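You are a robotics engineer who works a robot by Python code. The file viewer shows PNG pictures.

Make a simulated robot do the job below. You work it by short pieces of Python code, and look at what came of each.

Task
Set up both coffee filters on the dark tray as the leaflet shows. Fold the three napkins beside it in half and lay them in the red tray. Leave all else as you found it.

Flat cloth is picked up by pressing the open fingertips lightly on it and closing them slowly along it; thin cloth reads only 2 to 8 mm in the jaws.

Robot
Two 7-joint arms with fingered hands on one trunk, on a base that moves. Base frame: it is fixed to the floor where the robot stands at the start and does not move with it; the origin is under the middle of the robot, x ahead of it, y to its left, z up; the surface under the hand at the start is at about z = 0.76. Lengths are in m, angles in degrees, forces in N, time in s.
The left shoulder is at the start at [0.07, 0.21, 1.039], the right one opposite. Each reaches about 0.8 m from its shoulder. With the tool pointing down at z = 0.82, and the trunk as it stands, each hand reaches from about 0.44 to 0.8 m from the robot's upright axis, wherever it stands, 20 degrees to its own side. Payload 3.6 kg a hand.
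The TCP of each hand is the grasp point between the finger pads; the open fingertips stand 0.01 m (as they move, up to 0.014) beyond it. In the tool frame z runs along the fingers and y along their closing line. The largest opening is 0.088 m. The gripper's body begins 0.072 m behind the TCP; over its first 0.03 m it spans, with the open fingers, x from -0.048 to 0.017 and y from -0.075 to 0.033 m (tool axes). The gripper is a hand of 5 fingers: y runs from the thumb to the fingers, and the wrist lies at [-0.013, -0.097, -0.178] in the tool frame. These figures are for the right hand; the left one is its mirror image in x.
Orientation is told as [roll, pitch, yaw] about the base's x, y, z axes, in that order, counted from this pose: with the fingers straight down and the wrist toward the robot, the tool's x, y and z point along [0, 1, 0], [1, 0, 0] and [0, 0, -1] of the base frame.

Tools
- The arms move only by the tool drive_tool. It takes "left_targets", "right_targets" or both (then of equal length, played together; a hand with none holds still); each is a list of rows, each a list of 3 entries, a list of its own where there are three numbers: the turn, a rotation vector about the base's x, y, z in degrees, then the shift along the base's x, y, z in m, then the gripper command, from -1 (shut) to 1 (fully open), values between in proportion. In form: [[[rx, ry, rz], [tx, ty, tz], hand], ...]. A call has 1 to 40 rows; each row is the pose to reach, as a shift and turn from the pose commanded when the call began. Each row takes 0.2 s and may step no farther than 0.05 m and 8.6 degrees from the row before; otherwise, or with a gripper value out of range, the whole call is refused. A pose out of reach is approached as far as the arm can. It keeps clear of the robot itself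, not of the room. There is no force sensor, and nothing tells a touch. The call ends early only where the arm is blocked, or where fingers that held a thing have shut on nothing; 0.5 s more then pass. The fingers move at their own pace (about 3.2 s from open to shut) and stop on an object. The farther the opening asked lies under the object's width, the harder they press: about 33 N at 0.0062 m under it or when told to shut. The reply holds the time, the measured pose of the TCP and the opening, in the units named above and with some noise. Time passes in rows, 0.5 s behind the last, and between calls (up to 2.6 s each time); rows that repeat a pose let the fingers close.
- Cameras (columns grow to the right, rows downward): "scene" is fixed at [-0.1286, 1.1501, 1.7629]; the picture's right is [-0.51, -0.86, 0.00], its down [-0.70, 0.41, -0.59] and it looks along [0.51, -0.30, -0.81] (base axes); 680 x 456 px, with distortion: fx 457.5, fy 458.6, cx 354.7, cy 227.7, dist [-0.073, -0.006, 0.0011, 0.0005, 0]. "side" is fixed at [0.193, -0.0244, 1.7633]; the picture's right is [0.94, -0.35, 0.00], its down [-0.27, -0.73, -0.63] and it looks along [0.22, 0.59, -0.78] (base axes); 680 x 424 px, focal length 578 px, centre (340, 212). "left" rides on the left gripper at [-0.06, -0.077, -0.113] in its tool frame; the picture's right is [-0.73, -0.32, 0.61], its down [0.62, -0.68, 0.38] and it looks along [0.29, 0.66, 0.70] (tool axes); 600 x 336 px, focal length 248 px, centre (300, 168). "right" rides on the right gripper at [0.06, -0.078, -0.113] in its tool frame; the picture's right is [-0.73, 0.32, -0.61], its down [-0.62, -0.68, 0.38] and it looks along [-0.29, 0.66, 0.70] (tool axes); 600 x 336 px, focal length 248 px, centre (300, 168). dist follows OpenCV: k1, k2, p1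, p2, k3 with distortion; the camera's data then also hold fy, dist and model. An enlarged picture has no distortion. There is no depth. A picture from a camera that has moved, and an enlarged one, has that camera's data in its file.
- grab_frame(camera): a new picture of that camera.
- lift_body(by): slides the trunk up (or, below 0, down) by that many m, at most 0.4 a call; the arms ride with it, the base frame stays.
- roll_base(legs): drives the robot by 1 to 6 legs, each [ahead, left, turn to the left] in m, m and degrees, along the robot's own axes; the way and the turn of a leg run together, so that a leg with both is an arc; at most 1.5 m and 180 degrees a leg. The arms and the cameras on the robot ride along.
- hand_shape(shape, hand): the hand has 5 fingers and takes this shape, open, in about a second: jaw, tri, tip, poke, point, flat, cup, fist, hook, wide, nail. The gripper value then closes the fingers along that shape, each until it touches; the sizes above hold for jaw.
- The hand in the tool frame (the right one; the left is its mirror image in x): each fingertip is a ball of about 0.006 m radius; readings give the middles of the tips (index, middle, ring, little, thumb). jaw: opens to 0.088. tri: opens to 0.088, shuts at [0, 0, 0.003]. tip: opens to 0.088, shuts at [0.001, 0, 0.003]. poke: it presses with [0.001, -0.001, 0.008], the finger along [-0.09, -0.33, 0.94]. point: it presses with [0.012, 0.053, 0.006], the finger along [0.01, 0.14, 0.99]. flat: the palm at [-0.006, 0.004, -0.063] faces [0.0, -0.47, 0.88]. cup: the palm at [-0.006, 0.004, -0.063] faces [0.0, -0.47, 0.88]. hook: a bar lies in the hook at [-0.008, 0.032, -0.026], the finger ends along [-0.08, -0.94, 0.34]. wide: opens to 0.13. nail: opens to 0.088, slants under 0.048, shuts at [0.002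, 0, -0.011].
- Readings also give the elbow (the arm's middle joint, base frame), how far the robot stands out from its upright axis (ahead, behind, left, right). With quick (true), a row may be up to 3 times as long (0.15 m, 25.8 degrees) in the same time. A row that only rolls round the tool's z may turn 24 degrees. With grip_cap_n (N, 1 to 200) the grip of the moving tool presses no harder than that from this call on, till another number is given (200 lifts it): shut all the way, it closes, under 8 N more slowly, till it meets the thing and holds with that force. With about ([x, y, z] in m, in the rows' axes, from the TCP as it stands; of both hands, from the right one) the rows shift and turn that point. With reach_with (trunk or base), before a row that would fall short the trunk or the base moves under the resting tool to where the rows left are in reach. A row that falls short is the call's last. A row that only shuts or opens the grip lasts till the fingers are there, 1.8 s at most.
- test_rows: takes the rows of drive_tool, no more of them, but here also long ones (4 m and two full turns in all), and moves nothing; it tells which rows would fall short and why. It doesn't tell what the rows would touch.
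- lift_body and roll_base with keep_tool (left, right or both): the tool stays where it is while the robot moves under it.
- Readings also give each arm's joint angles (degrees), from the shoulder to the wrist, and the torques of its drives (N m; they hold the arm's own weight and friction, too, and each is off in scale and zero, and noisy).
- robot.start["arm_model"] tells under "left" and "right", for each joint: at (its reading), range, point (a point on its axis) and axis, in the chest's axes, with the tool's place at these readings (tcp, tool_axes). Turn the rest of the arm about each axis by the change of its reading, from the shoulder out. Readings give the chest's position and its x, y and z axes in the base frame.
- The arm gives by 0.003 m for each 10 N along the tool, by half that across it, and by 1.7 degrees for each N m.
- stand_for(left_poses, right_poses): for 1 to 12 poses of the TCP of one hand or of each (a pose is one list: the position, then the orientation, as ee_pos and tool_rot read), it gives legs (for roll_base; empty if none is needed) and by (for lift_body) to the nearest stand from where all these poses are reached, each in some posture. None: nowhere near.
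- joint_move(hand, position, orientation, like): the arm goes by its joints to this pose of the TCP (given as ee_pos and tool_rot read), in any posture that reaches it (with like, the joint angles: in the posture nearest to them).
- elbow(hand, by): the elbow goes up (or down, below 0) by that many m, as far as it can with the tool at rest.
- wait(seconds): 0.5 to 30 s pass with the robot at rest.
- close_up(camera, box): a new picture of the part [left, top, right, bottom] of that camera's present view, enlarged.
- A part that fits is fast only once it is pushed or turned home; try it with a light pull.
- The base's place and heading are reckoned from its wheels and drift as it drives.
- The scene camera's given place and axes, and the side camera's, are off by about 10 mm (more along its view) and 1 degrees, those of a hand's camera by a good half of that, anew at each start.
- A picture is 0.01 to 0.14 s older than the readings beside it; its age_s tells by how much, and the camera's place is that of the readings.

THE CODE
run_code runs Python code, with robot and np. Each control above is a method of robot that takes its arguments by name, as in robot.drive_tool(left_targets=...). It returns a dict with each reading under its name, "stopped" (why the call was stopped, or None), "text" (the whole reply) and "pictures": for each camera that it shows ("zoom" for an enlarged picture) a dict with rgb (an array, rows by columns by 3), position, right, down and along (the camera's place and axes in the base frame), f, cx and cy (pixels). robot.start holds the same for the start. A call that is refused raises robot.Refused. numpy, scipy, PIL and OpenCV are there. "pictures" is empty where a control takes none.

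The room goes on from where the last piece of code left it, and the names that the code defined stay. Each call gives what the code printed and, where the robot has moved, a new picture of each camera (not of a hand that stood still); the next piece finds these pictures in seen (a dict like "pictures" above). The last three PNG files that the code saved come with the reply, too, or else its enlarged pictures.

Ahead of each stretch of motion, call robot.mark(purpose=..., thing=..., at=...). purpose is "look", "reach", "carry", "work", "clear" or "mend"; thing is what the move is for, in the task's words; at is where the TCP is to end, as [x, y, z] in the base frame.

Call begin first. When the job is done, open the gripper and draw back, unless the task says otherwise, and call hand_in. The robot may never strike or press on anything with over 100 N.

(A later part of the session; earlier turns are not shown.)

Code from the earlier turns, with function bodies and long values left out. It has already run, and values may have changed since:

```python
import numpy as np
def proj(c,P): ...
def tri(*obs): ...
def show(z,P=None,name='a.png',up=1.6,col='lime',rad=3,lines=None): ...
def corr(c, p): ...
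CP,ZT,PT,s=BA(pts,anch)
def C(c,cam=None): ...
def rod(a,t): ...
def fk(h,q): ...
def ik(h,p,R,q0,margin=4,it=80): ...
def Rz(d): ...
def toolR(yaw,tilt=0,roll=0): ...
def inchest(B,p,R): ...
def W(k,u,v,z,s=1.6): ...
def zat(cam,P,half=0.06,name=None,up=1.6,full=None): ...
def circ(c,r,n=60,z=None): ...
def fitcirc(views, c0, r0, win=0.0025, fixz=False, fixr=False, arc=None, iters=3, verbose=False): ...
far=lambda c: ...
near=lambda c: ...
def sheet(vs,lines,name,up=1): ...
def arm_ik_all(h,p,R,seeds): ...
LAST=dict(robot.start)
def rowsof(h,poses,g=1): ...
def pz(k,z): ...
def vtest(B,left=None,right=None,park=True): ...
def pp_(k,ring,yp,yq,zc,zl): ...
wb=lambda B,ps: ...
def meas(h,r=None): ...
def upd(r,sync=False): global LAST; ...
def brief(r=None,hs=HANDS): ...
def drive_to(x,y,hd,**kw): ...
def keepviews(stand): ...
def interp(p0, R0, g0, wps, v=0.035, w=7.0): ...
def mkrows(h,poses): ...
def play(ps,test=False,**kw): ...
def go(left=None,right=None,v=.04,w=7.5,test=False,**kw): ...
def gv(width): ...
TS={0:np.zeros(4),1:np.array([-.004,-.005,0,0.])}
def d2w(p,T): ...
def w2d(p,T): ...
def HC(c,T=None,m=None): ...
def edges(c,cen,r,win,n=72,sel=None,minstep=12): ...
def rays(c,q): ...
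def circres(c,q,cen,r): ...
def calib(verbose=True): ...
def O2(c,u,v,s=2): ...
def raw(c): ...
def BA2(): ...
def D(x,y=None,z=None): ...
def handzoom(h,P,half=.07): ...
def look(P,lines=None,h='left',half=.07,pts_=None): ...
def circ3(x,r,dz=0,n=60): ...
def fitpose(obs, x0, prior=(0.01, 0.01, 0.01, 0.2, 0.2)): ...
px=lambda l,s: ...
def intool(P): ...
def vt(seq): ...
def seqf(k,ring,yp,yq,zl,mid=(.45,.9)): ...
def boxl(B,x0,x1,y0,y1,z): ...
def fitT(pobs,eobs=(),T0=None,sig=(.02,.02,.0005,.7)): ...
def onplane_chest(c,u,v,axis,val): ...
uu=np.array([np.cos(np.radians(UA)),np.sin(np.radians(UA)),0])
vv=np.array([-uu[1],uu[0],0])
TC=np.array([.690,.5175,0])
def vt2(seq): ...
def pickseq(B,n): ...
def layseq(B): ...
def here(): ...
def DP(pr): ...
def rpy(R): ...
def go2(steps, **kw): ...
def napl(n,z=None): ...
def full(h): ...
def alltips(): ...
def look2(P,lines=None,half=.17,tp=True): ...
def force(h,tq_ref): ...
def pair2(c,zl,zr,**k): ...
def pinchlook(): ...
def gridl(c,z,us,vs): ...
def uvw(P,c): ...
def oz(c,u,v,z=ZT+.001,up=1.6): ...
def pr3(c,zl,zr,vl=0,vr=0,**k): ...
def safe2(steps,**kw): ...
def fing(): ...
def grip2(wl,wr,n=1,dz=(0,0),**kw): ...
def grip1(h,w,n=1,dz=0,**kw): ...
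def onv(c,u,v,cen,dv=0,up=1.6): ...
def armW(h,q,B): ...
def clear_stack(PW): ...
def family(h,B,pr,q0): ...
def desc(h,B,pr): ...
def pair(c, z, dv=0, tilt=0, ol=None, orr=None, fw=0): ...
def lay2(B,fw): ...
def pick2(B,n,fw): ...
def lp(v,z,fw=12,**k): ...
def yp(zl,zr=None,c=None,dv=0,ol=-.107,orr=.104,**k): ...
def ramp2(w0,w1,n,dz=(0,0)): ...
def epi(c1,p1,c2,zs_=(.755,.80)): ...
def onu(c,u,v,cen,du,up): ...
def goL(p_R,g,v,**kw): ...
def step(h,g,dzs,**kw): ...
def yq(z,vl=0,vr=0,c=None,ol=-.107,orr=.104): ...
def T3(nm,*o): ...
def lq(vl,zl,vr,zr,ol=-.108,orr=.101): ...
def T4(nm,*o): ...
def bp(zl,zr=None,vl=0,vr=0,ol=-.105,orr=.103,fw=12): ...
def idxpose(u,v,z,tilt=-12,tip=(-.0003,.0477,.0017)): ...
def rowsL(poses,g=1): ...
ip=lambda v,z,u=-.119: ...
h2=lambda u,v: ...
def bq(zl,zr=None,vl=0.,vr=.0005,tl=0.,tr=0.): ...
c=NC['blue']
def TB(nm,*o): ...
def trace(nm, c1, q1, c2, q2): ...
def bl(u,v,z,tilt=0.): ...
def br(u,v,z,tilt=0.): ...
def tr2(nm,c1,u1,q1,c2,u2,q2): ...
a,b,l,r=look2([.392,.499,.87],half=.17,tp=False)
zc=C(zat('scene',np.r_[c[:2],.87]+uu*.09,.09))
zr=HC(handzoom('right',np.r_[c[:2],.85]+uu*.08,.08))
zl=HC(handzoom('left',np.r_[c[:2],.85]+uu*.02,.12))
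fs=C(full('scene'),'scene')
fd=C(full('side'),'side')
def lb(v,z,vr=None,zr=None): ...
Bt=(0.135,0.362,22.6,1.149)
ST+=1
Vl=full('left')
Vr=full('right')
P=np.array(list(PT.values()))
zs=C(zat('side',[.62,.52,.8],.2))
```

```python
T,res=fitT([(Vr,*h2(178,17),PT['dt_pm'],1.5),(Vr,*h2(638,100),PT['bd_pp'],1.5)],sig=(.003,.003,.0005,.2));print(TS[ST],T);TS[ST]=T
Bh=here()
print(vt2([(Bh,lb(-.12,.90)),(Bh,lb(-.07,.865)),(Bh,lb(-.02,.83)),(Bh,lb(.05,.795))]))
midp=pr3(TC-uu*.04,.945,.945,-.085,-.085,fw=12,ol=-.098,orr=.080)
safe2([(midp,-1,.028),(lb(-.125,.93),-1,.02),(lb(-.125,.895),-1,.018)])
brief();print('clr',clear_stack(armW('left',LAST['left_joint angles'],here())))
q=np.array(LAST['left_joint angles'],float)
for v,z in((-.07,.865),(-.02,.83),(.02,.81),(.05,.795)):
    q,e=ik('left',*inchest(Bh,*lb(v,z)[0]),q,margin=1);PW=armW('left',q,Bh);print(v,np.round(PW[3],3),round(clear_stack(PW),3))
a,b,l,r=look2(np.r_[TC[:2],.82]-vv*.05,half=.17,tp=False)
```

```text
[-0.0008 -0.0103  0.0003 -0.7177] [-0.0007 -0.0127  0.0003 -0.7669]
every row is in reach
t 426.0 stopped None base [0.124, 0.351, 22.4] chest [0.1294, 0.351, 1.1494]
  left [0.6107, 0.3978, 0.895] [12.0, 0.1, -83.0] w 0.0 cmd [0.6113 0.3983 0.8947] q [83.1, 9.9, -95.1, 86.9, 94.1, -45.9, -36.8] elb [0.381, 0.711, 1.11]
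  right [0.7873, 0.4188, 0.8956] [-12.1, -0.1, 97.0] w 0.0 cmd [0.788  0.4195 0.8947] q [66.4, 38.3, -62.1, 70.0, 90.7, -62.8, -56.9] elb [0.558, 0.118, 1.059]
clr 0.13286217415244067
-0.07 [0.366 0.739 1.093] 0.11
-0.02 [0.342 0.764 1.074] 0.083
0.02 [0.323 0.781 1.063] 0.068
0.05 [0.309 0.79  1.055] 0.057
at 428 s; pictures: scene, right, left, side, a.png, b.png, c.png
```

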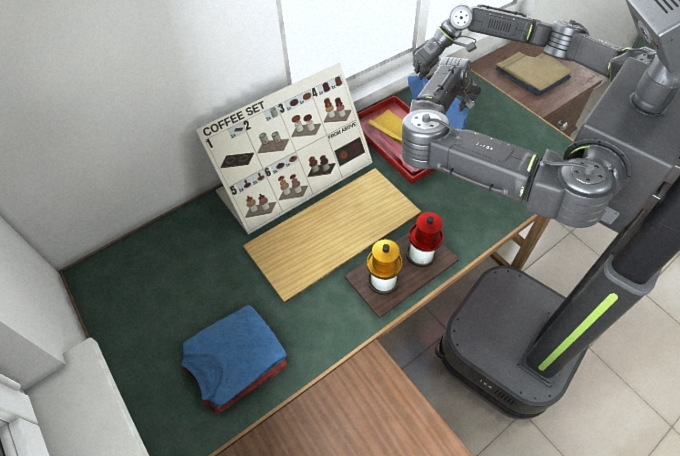

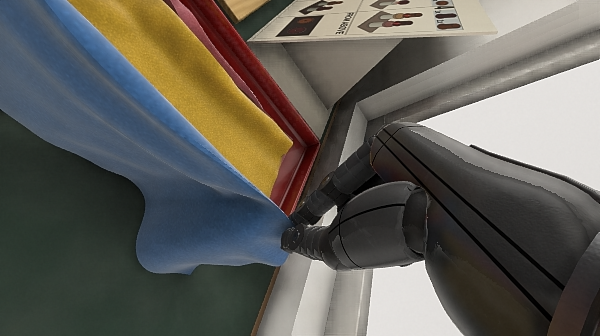

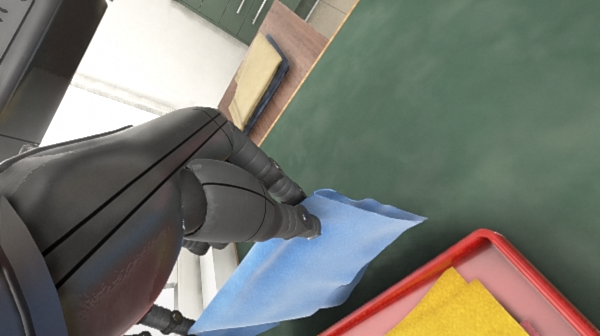

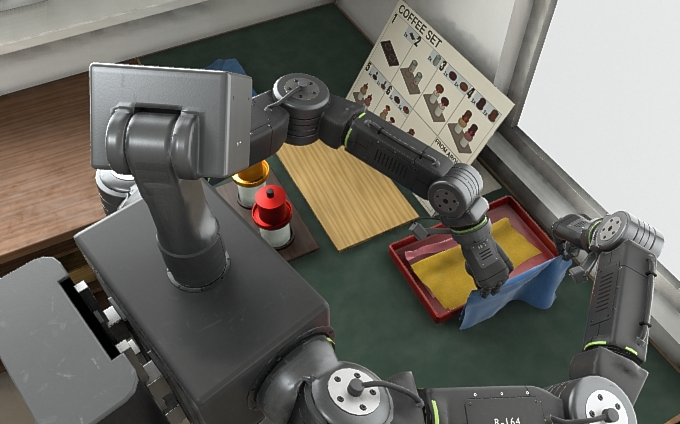

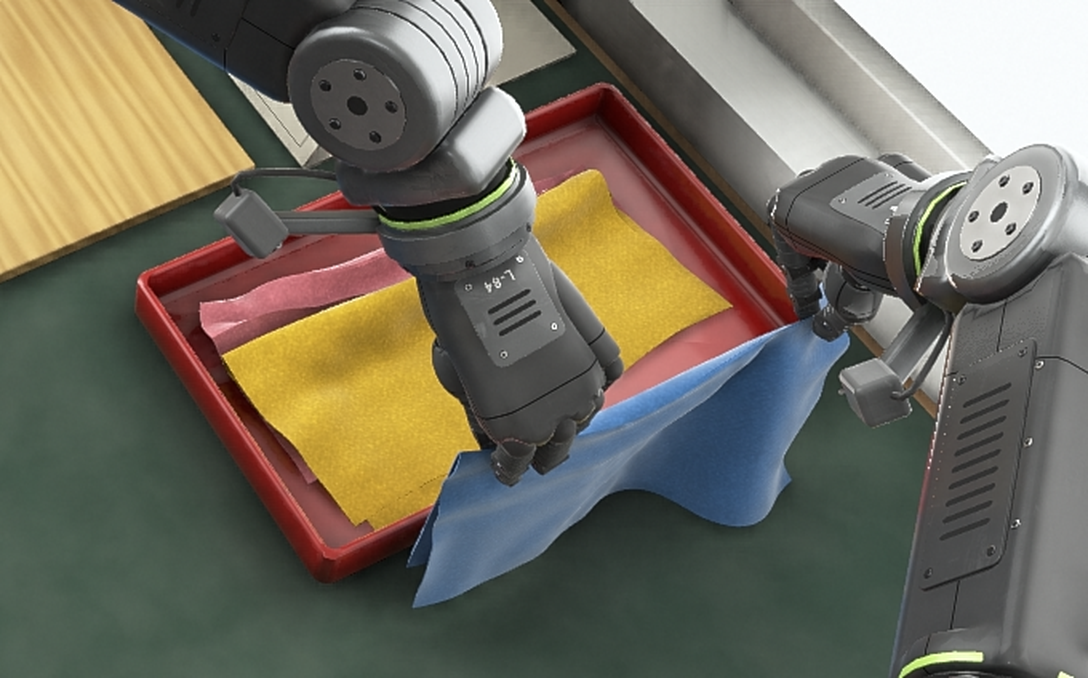

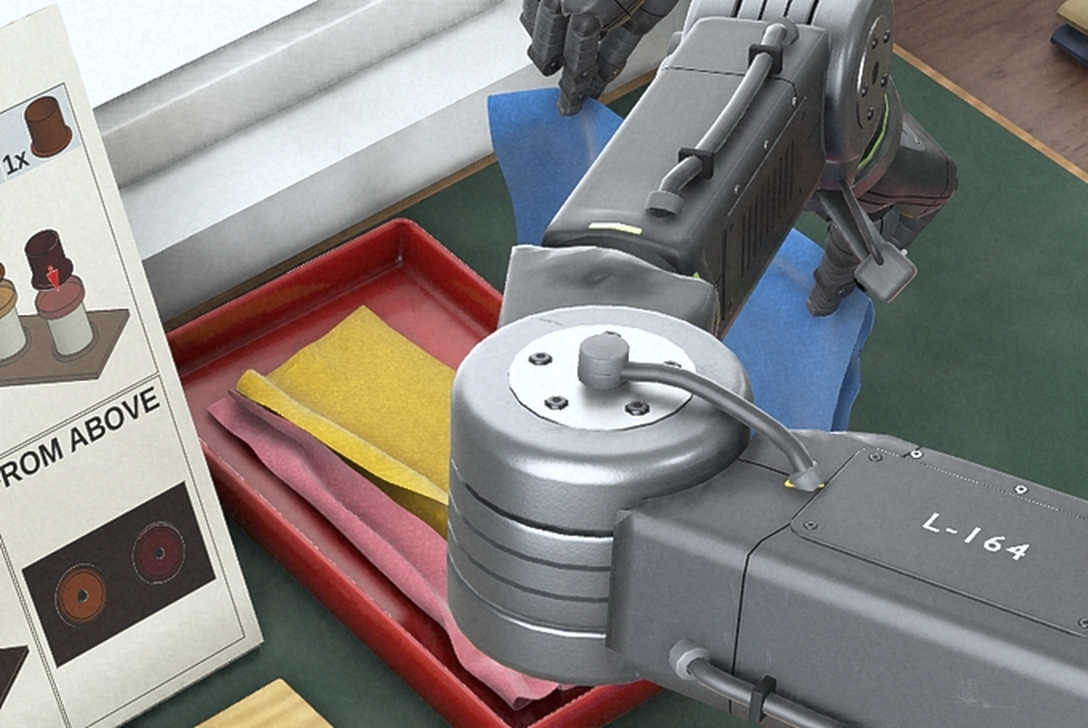

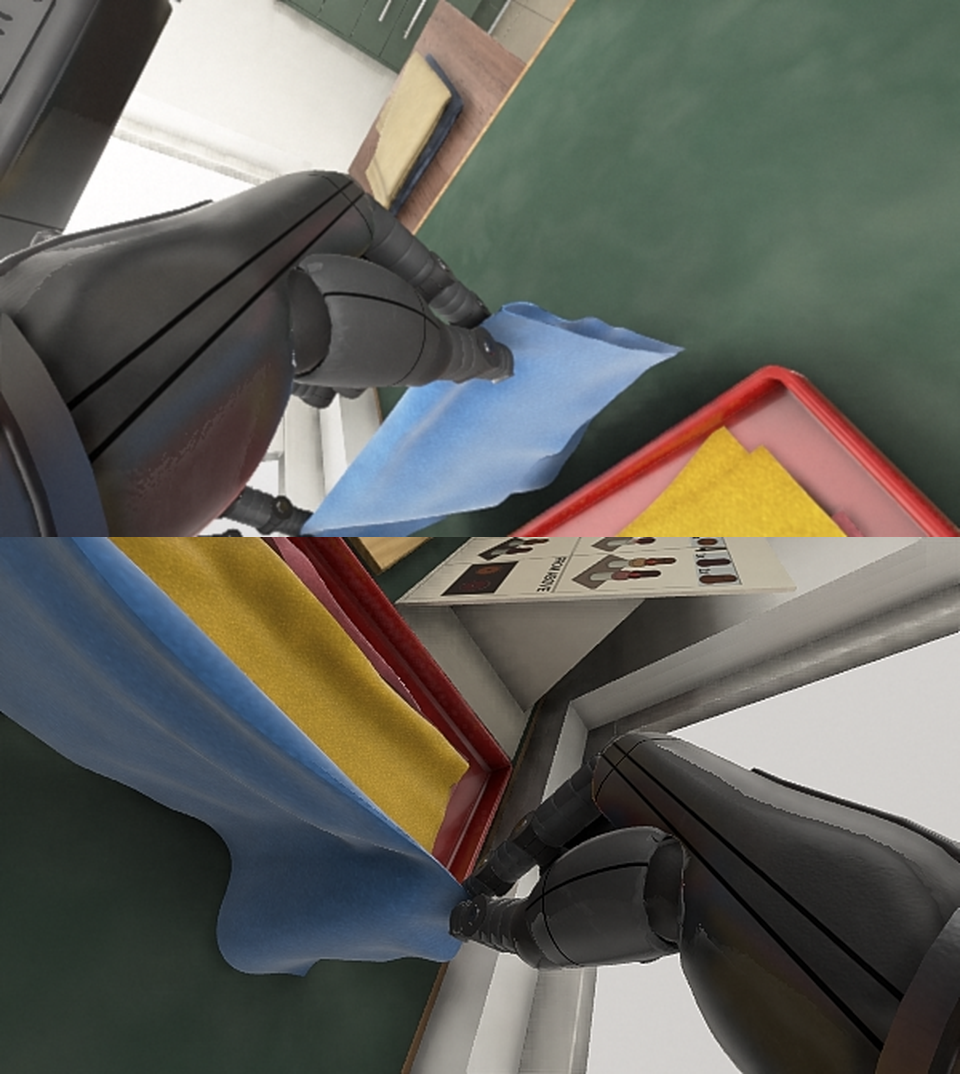

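```python
robot.mark(purpose='carry',thing='blue napkin',at=[float(x) for x in DP(lb(.048,.80)[0])[0]])
safe2([(lb(-.112,.877),-1,.012),(lb(-.072,.853),-1,.012),(lb(-.03,.828),-1,.012),(lb(-.005,.818),-1,.012)])
brief();print('clr',clear_stack(armW('left',LAST['left_joint angles'],here())))
a,b,l,r=look2(np.r_[TC[:2],.80]-vv*.02,half=.15,tp=False)
```

```text
t 433.7 stopped None base [0.124, 0.351, 22.4] chest [0.1292, 0.352, 1.1497]
  left [0.596, 0.5175, 0.8174] [12.0, 0.0, -83.0] w 0.0 cmd [0.5969 0.5174 0.8177] q [73.7, 25.3, -95.0, 86.9, 98.7, -44.2, -57.6] elb [0.325, 0.775, 1.066]
  right [0.7729, 0.5386, 0.818] [-12.1, -0.1, 96.9] w 0.0 cmd [0.7736 0.5387 0.8177] q [65.2, 16.7, -66.5, 48.2, 85.8, -53.2, -59.7] elb [0.552, 0.232, 1.034]
clr 0.0743714280836176
at 436 s; pictures: scene, right, left, side, a.png, b.png, c.png
```

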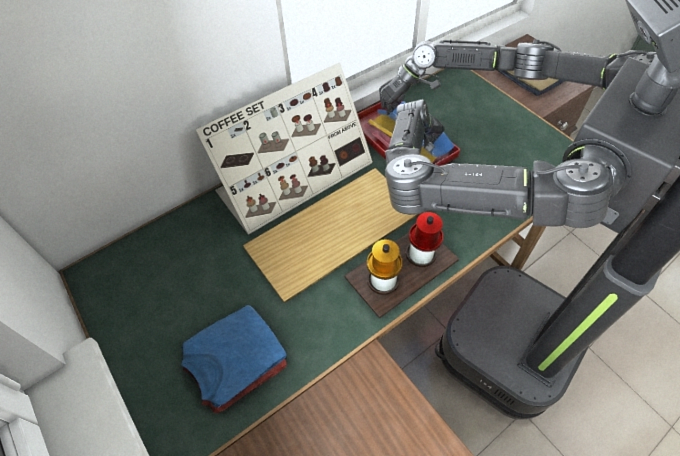

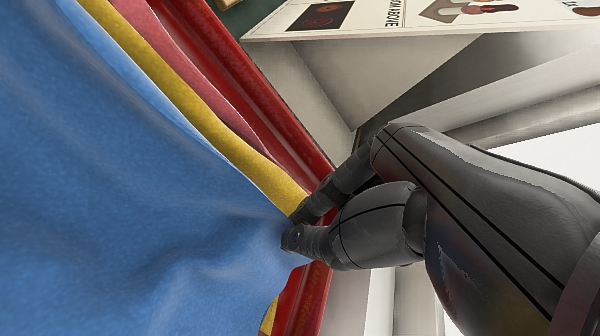

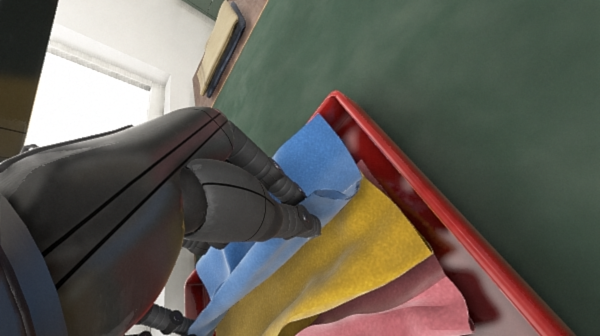

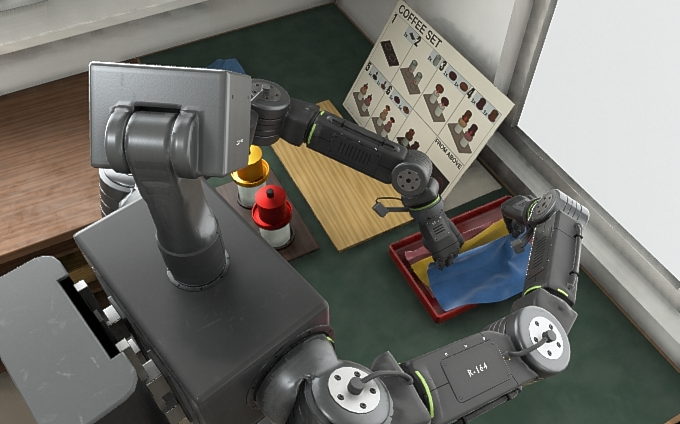

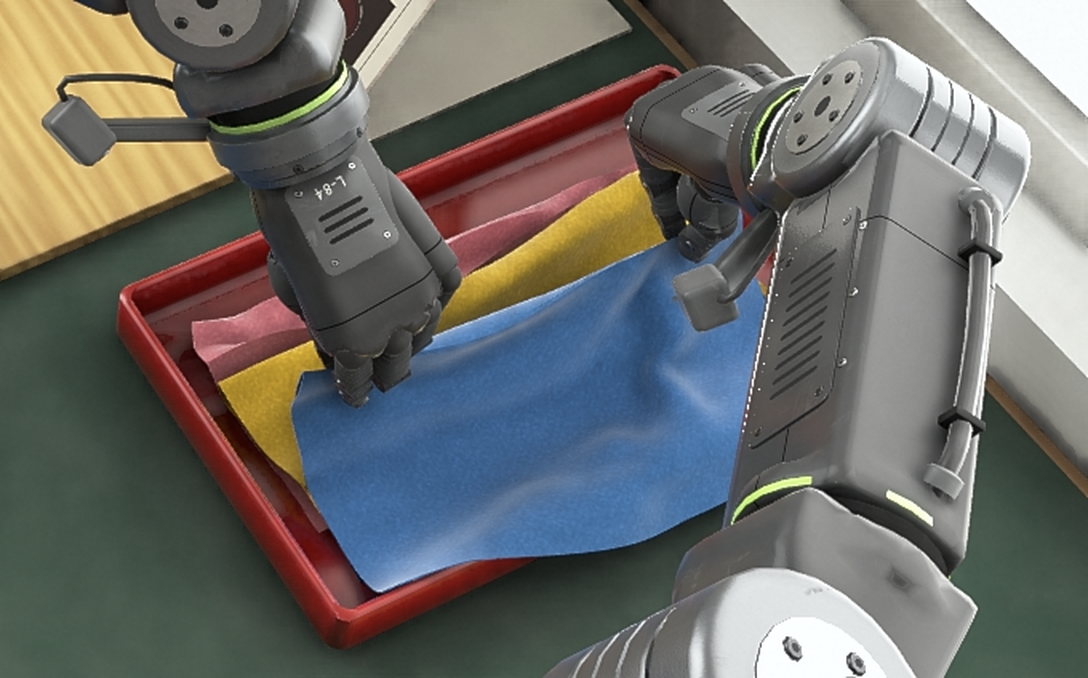

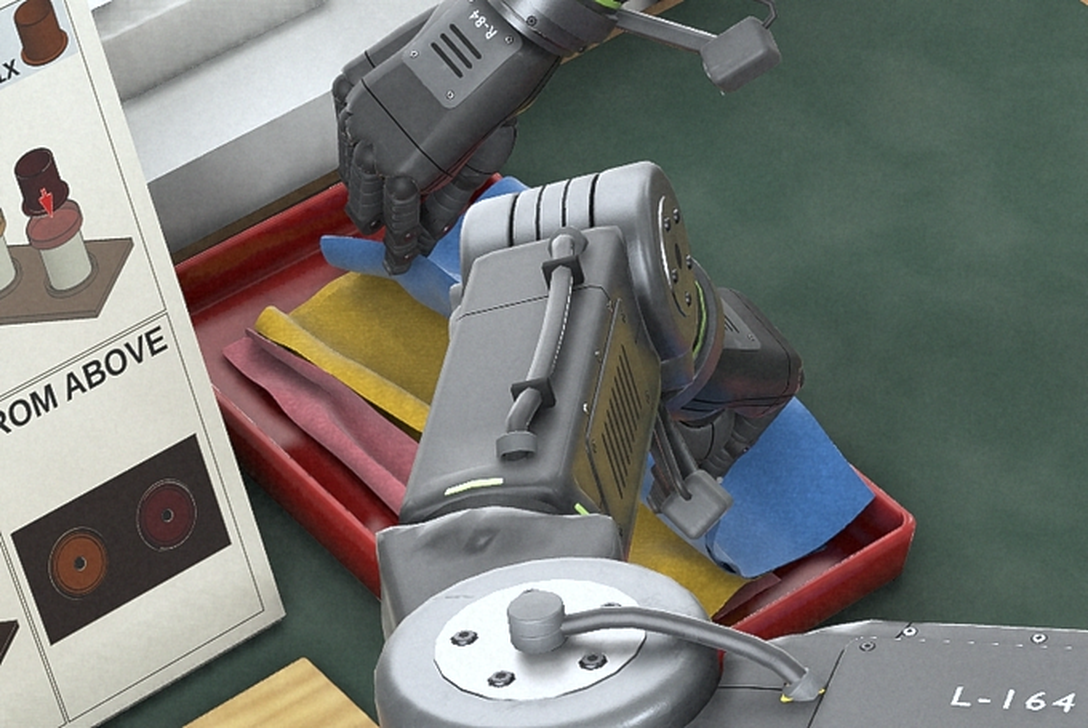

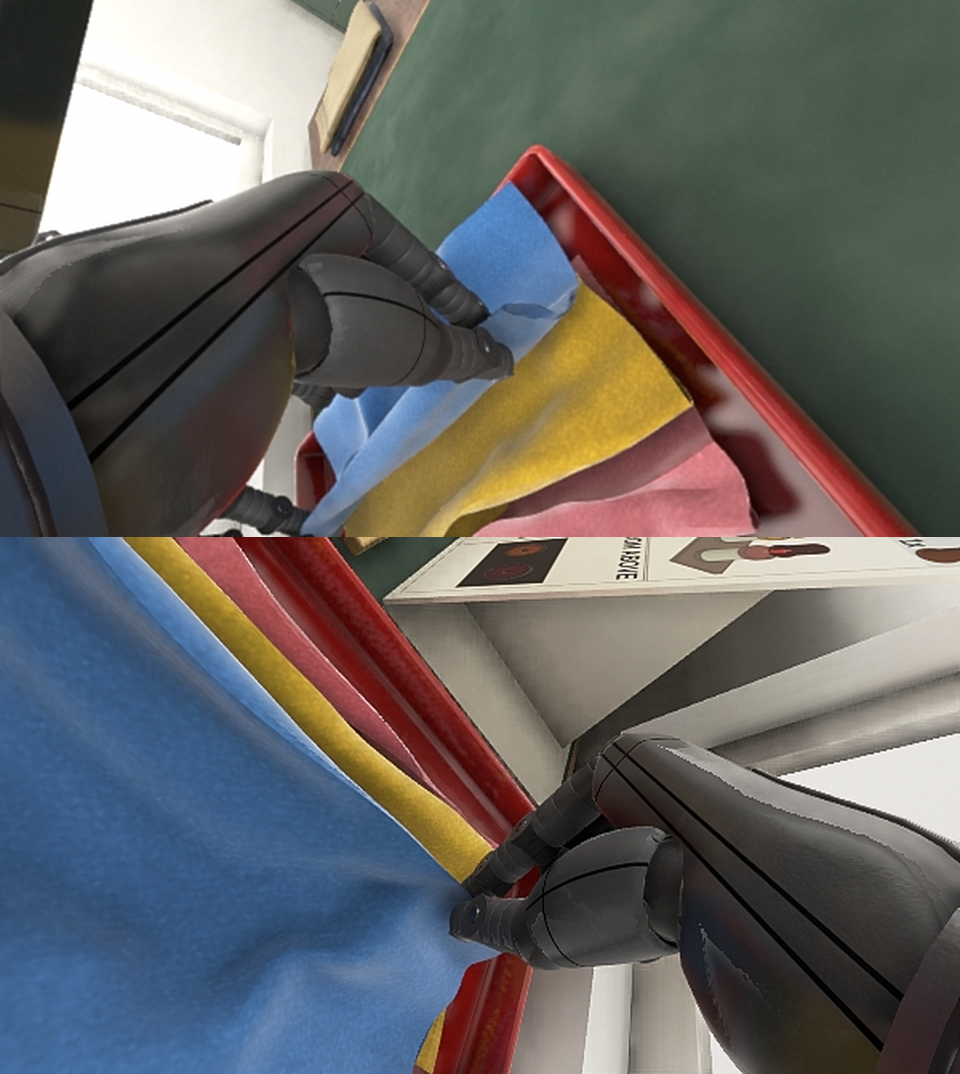

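```python
safe2([(lb(.022,.806,.028,.811),-1,.011),(lb(.046,.795,.056,.801),-1,.01)])
brief();print('clr',clear_stack(armW('left',LAST['left_joint angles'],here())))
a,b,l,r=look2(np.r_[TC[:2],.79],half=.15,tp=False)
```

```text
t 442.2 stopped None base [0.124, 0.351, 22.4] chest [0.1289, 0.3529, 1.1497]
  left [0.5898, 0.568, 0.795] [12.0, 0.0, -83.0] w 0.0 cmd [0.5908 0.568  0.7947] q [69.8, 30.3, -92.4, 84.2, 102.2, -46.0, -68.0] elb [0.302, 0.792, 1.052]
  right [0.7666, 0.6006, 0.8003] [-12.0, 0.0, 97.0] w 0.0 cmd [0.7663 0.5992 0.8007] q [69.2, -2.7, -62.8, 17.8, 88.4, -51.0, -73.7] elb [0.523, 0.331, 1.054]
clr 0.056464728630535414
at 443 s; pictures: scene, right, left, side, a.png, b.png, c.png
```

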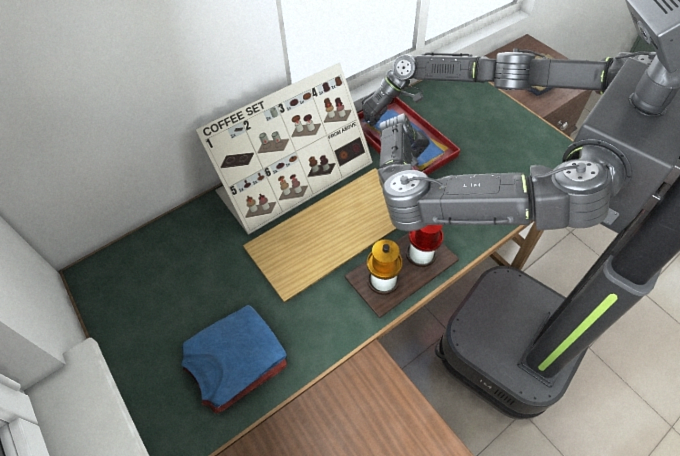

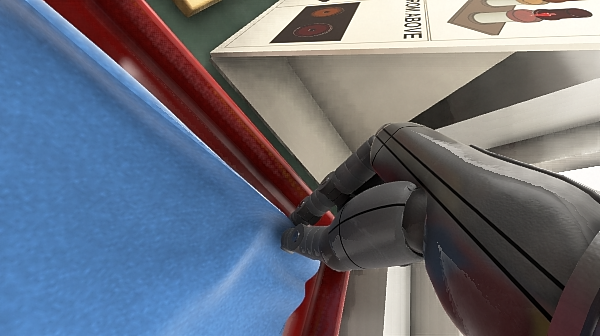

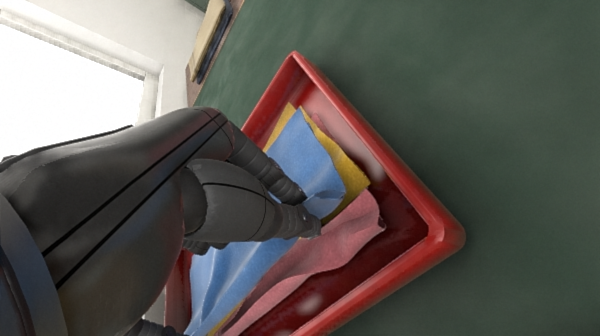

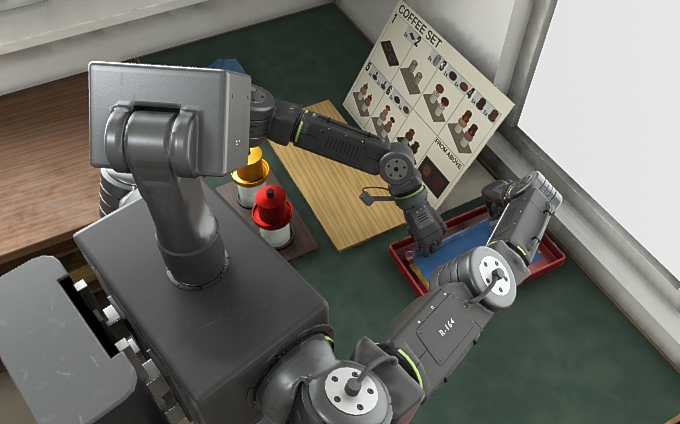

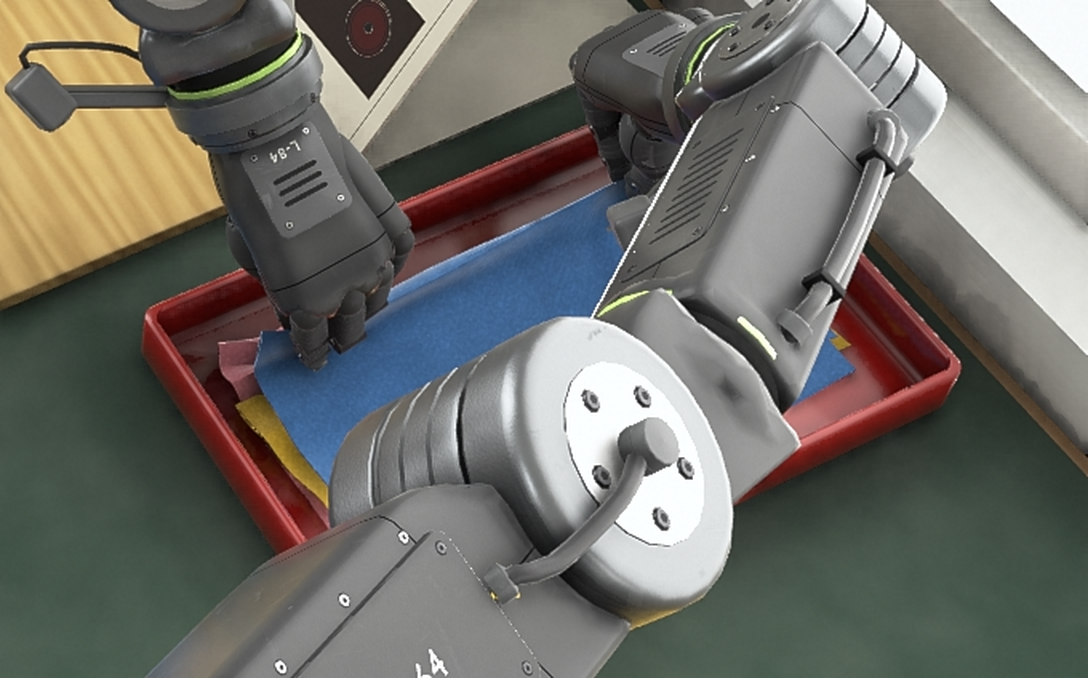

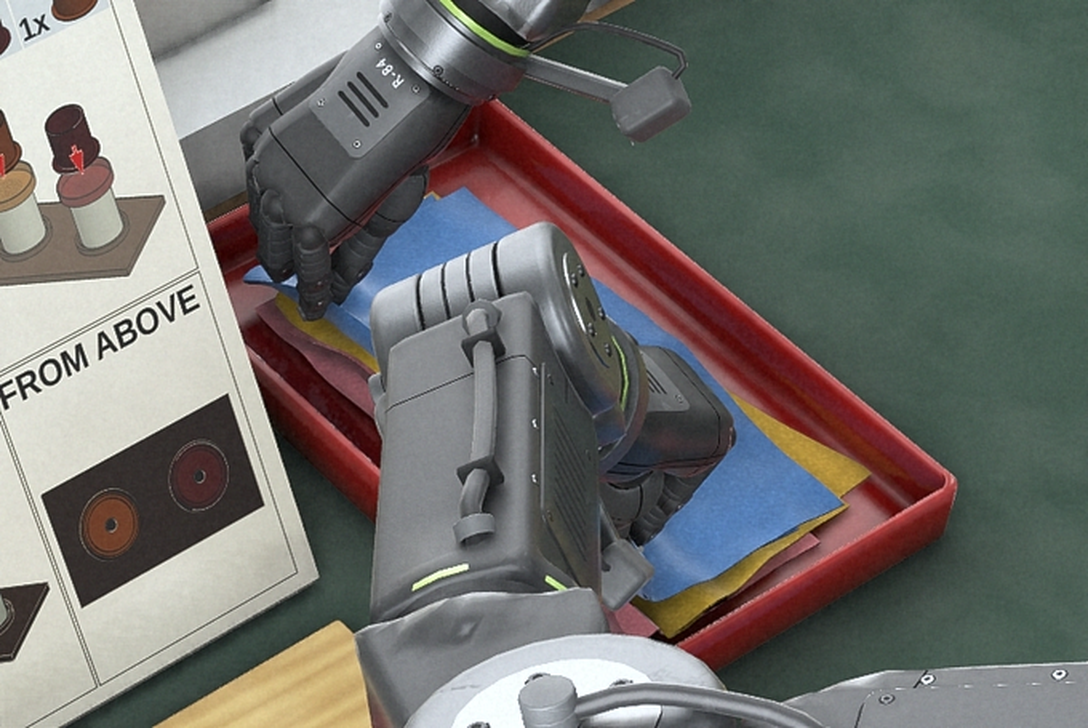

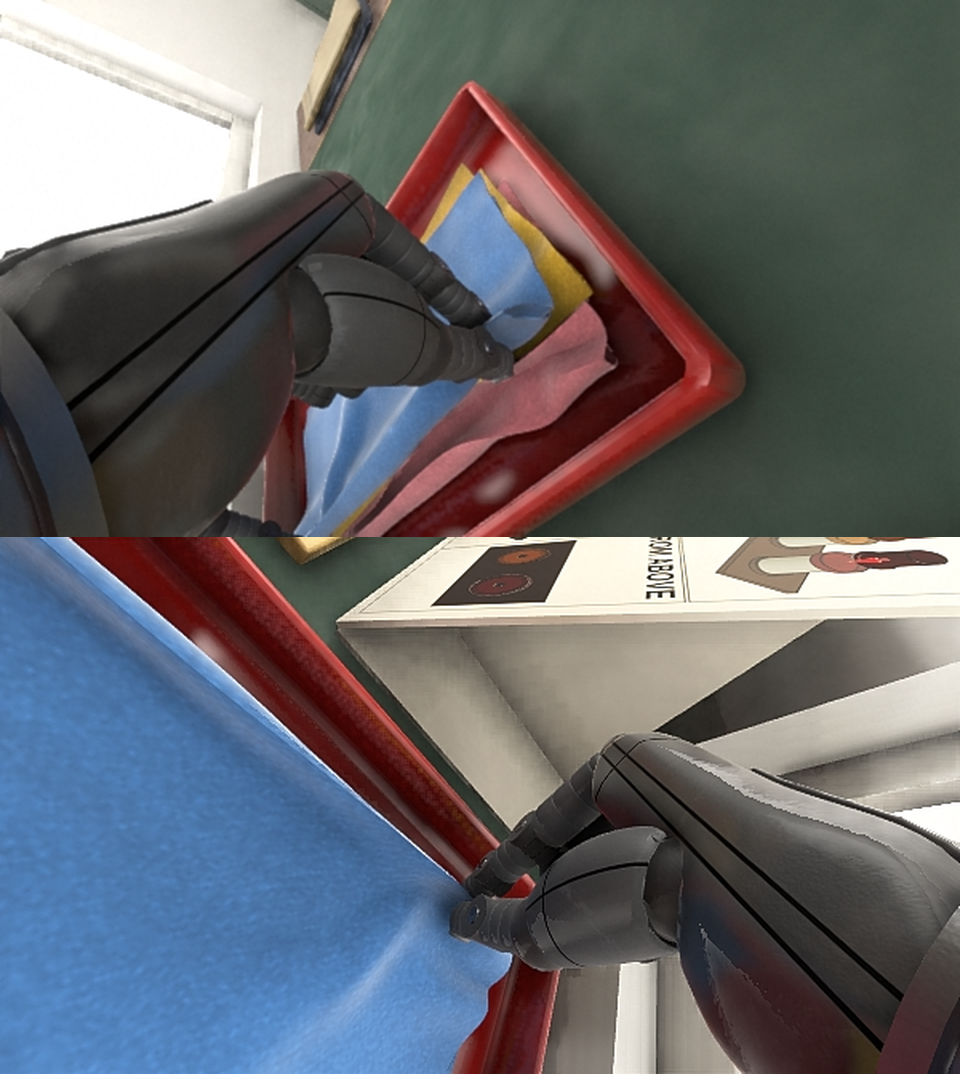

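```python
robot.mark(purpose='clear',thing='blue napkin',at=[float(x) for x in DP(lb(.046,.84)[0])[0]])
grip2(.024,.024,1,dz=(-.002,-.002))
safe2([(lb(.050,.806,.058,.812),gv(.03),.012),(lb(.046,.84,.05,.845),gv(.045),.02)])
brief();print('clr',clear_stack(armW('left',LAST['left_joint angles'],here())))
a,b,l,r=look2(np.r_[TC[:2],.79],half=.15,tp=False)
```

```text
t 443.4 stopped None
left z 0.7932 w 0.0252 idx [-0.0003  0.0191  0.0032] mid [ 0.0075 -0.0036 -0.0413] th [ 0.0002 -0.0188  0.0018] F [-3.8  0.9 -3.9]
right z 0.7988 w 0.0237 idx [-0.0005  0.0192  0.003 ] mid [-0.0067 -0.0029 -0.0406] th [ 0.0004 -0.02    0.0021] F [ 2.6  0.8 -6.4]
t 444.8 stopped None base [0.124, 0.351, 22.4] chest [0.129, 0.3526, 1.1498]
  left [0.5896, 0.5679, 0.84] [12.1, 0.0, -83.0] w 0.0435 cmd [0.5908 0.568  0.8397] q [75.3, 32.2, -92.7, 88.9, 103.6, -48.2, -63.7] elb [0.301, 0.802, 1.079]
  right [0.7665, 0.5936, 0.8452] [-12.1, 0.0, 96.9] w 0.0441 cmd [0.7671 0.5933 0.8447] q [71.2, 7.4, -70.5, 38.0, 88.6, -52.9, -58.9] elb [0.5469, 0.285, 1.06]
clr 0.08788155359476482
at 445 s; pictures: scene, right, left, side, a.png, b.png, c.png
```

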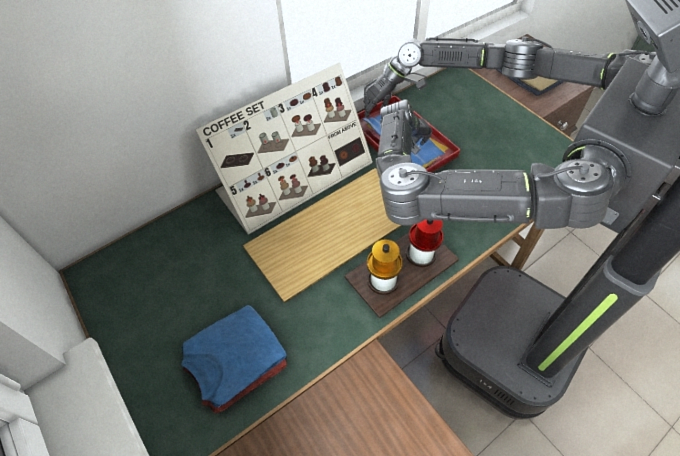

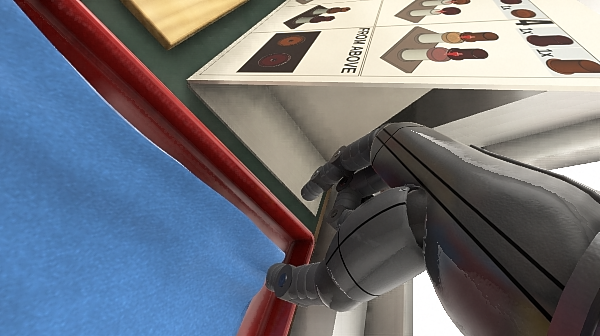

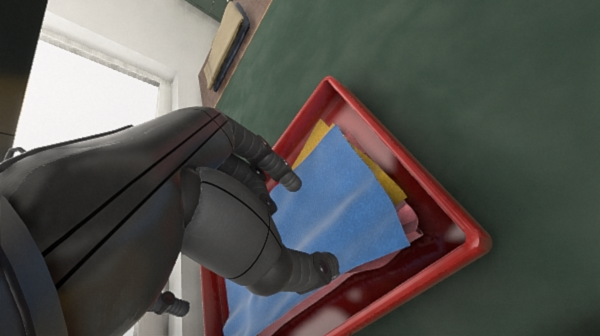

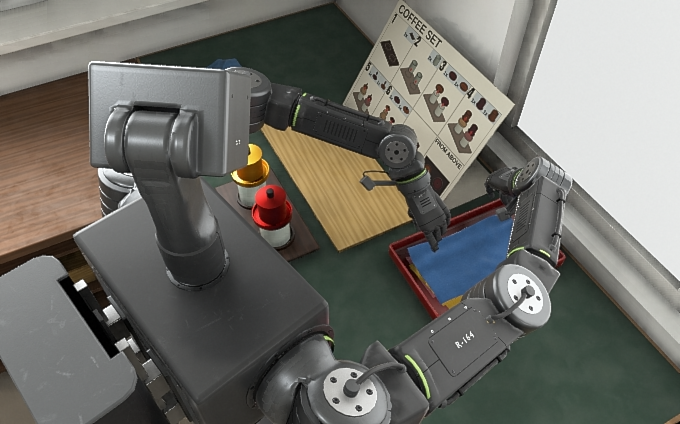

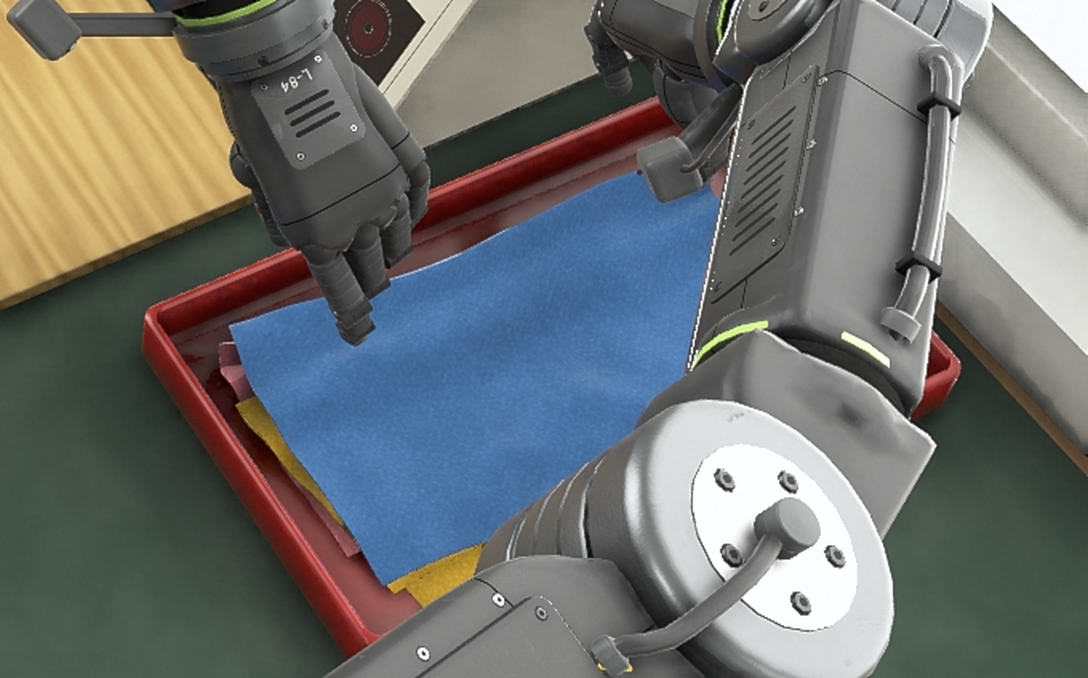

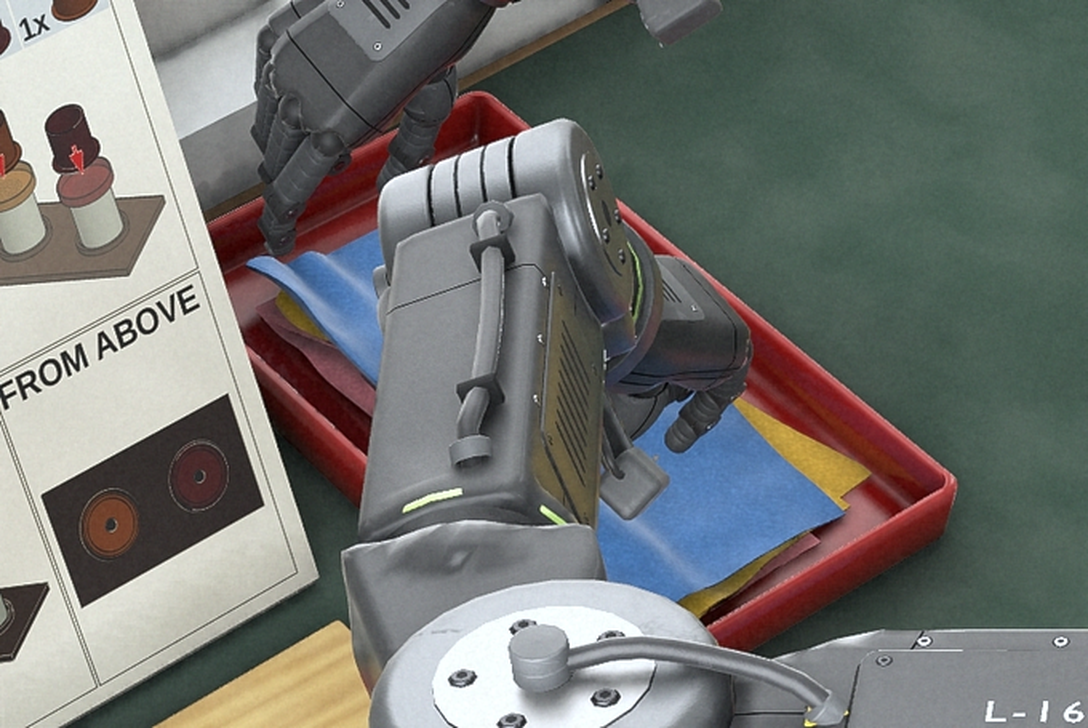

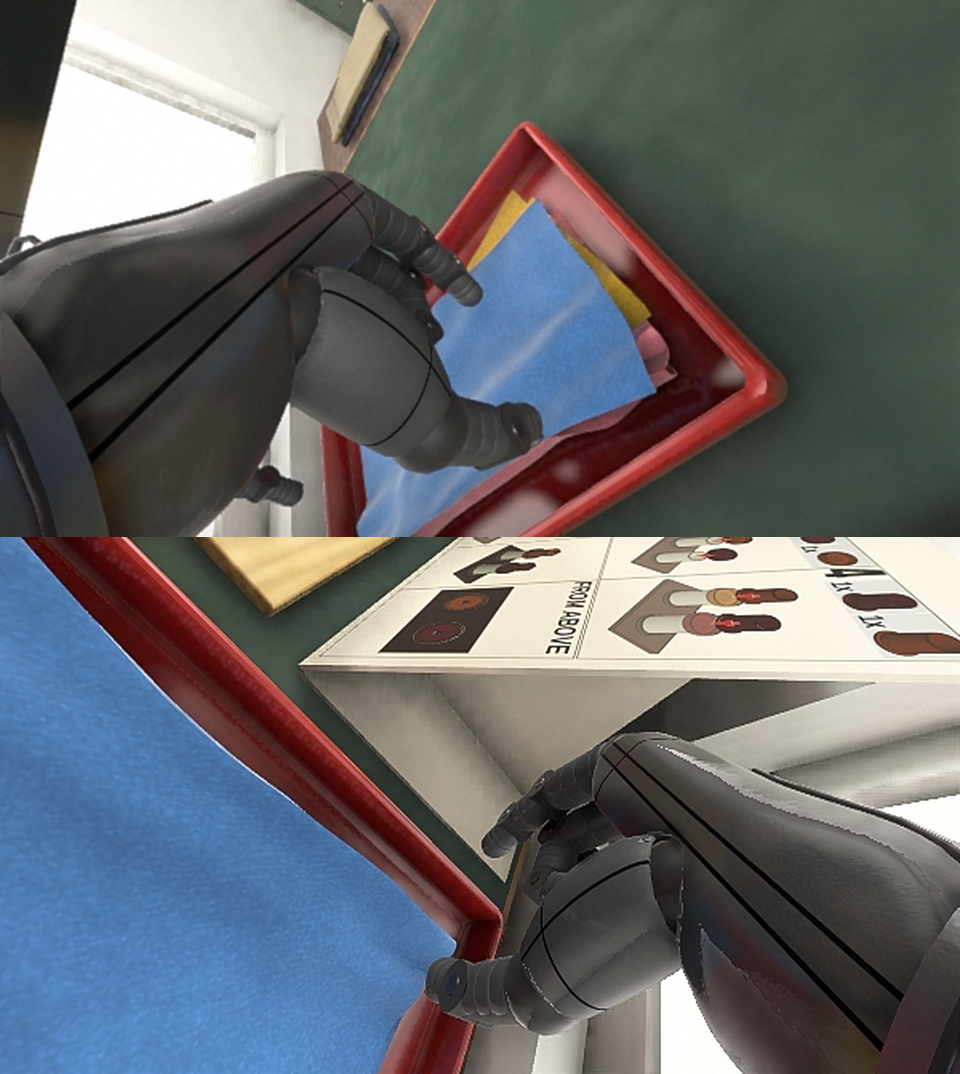

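```python
T4('blue near free',(a,(386,586)),(b,(845,513)),(l,(538,198)))
T4('blue near fold',(a,(230,325)),(l,(657,392)))
T4('blue far fold',(b,(246,263)),(r,(456,945-537.6)))
T4('yel bottom',(b,(871,473)),(l,(513,190)))
T4('yel top',(a,(393,593)),(b,(849,506)))
PN=np.r_[TC[:2],.775]-uu*.11-vv*.04
zl=HC(handzoom('left',PN,.04));zs=C(zat('side',PN,.06));zc=C(zat('scene',PN,.06))
show(zl,None,'a.png',2);show(zs,None,'b.png');show(zc,None,'c.png')
```

```text
blue near free [[-0.1227 -0.0636  0.7685]] [0.0008 0.0004 0.0009]
blue near fold [[-0.1205  0.0732  0.7838]] [0.0013 0.0013]
blue far fold [[0.1248 0.0613 0.7925]] [0.0011 0.0011]
yel bottom [[-0.1132 -0.086   0.7702]] [0. 0.]
yel top [[-0.1206 -0.0675  0.768 ]] [0.0002 0.0002]
at 445 s; pictures: a.png, b.png, c.png
```

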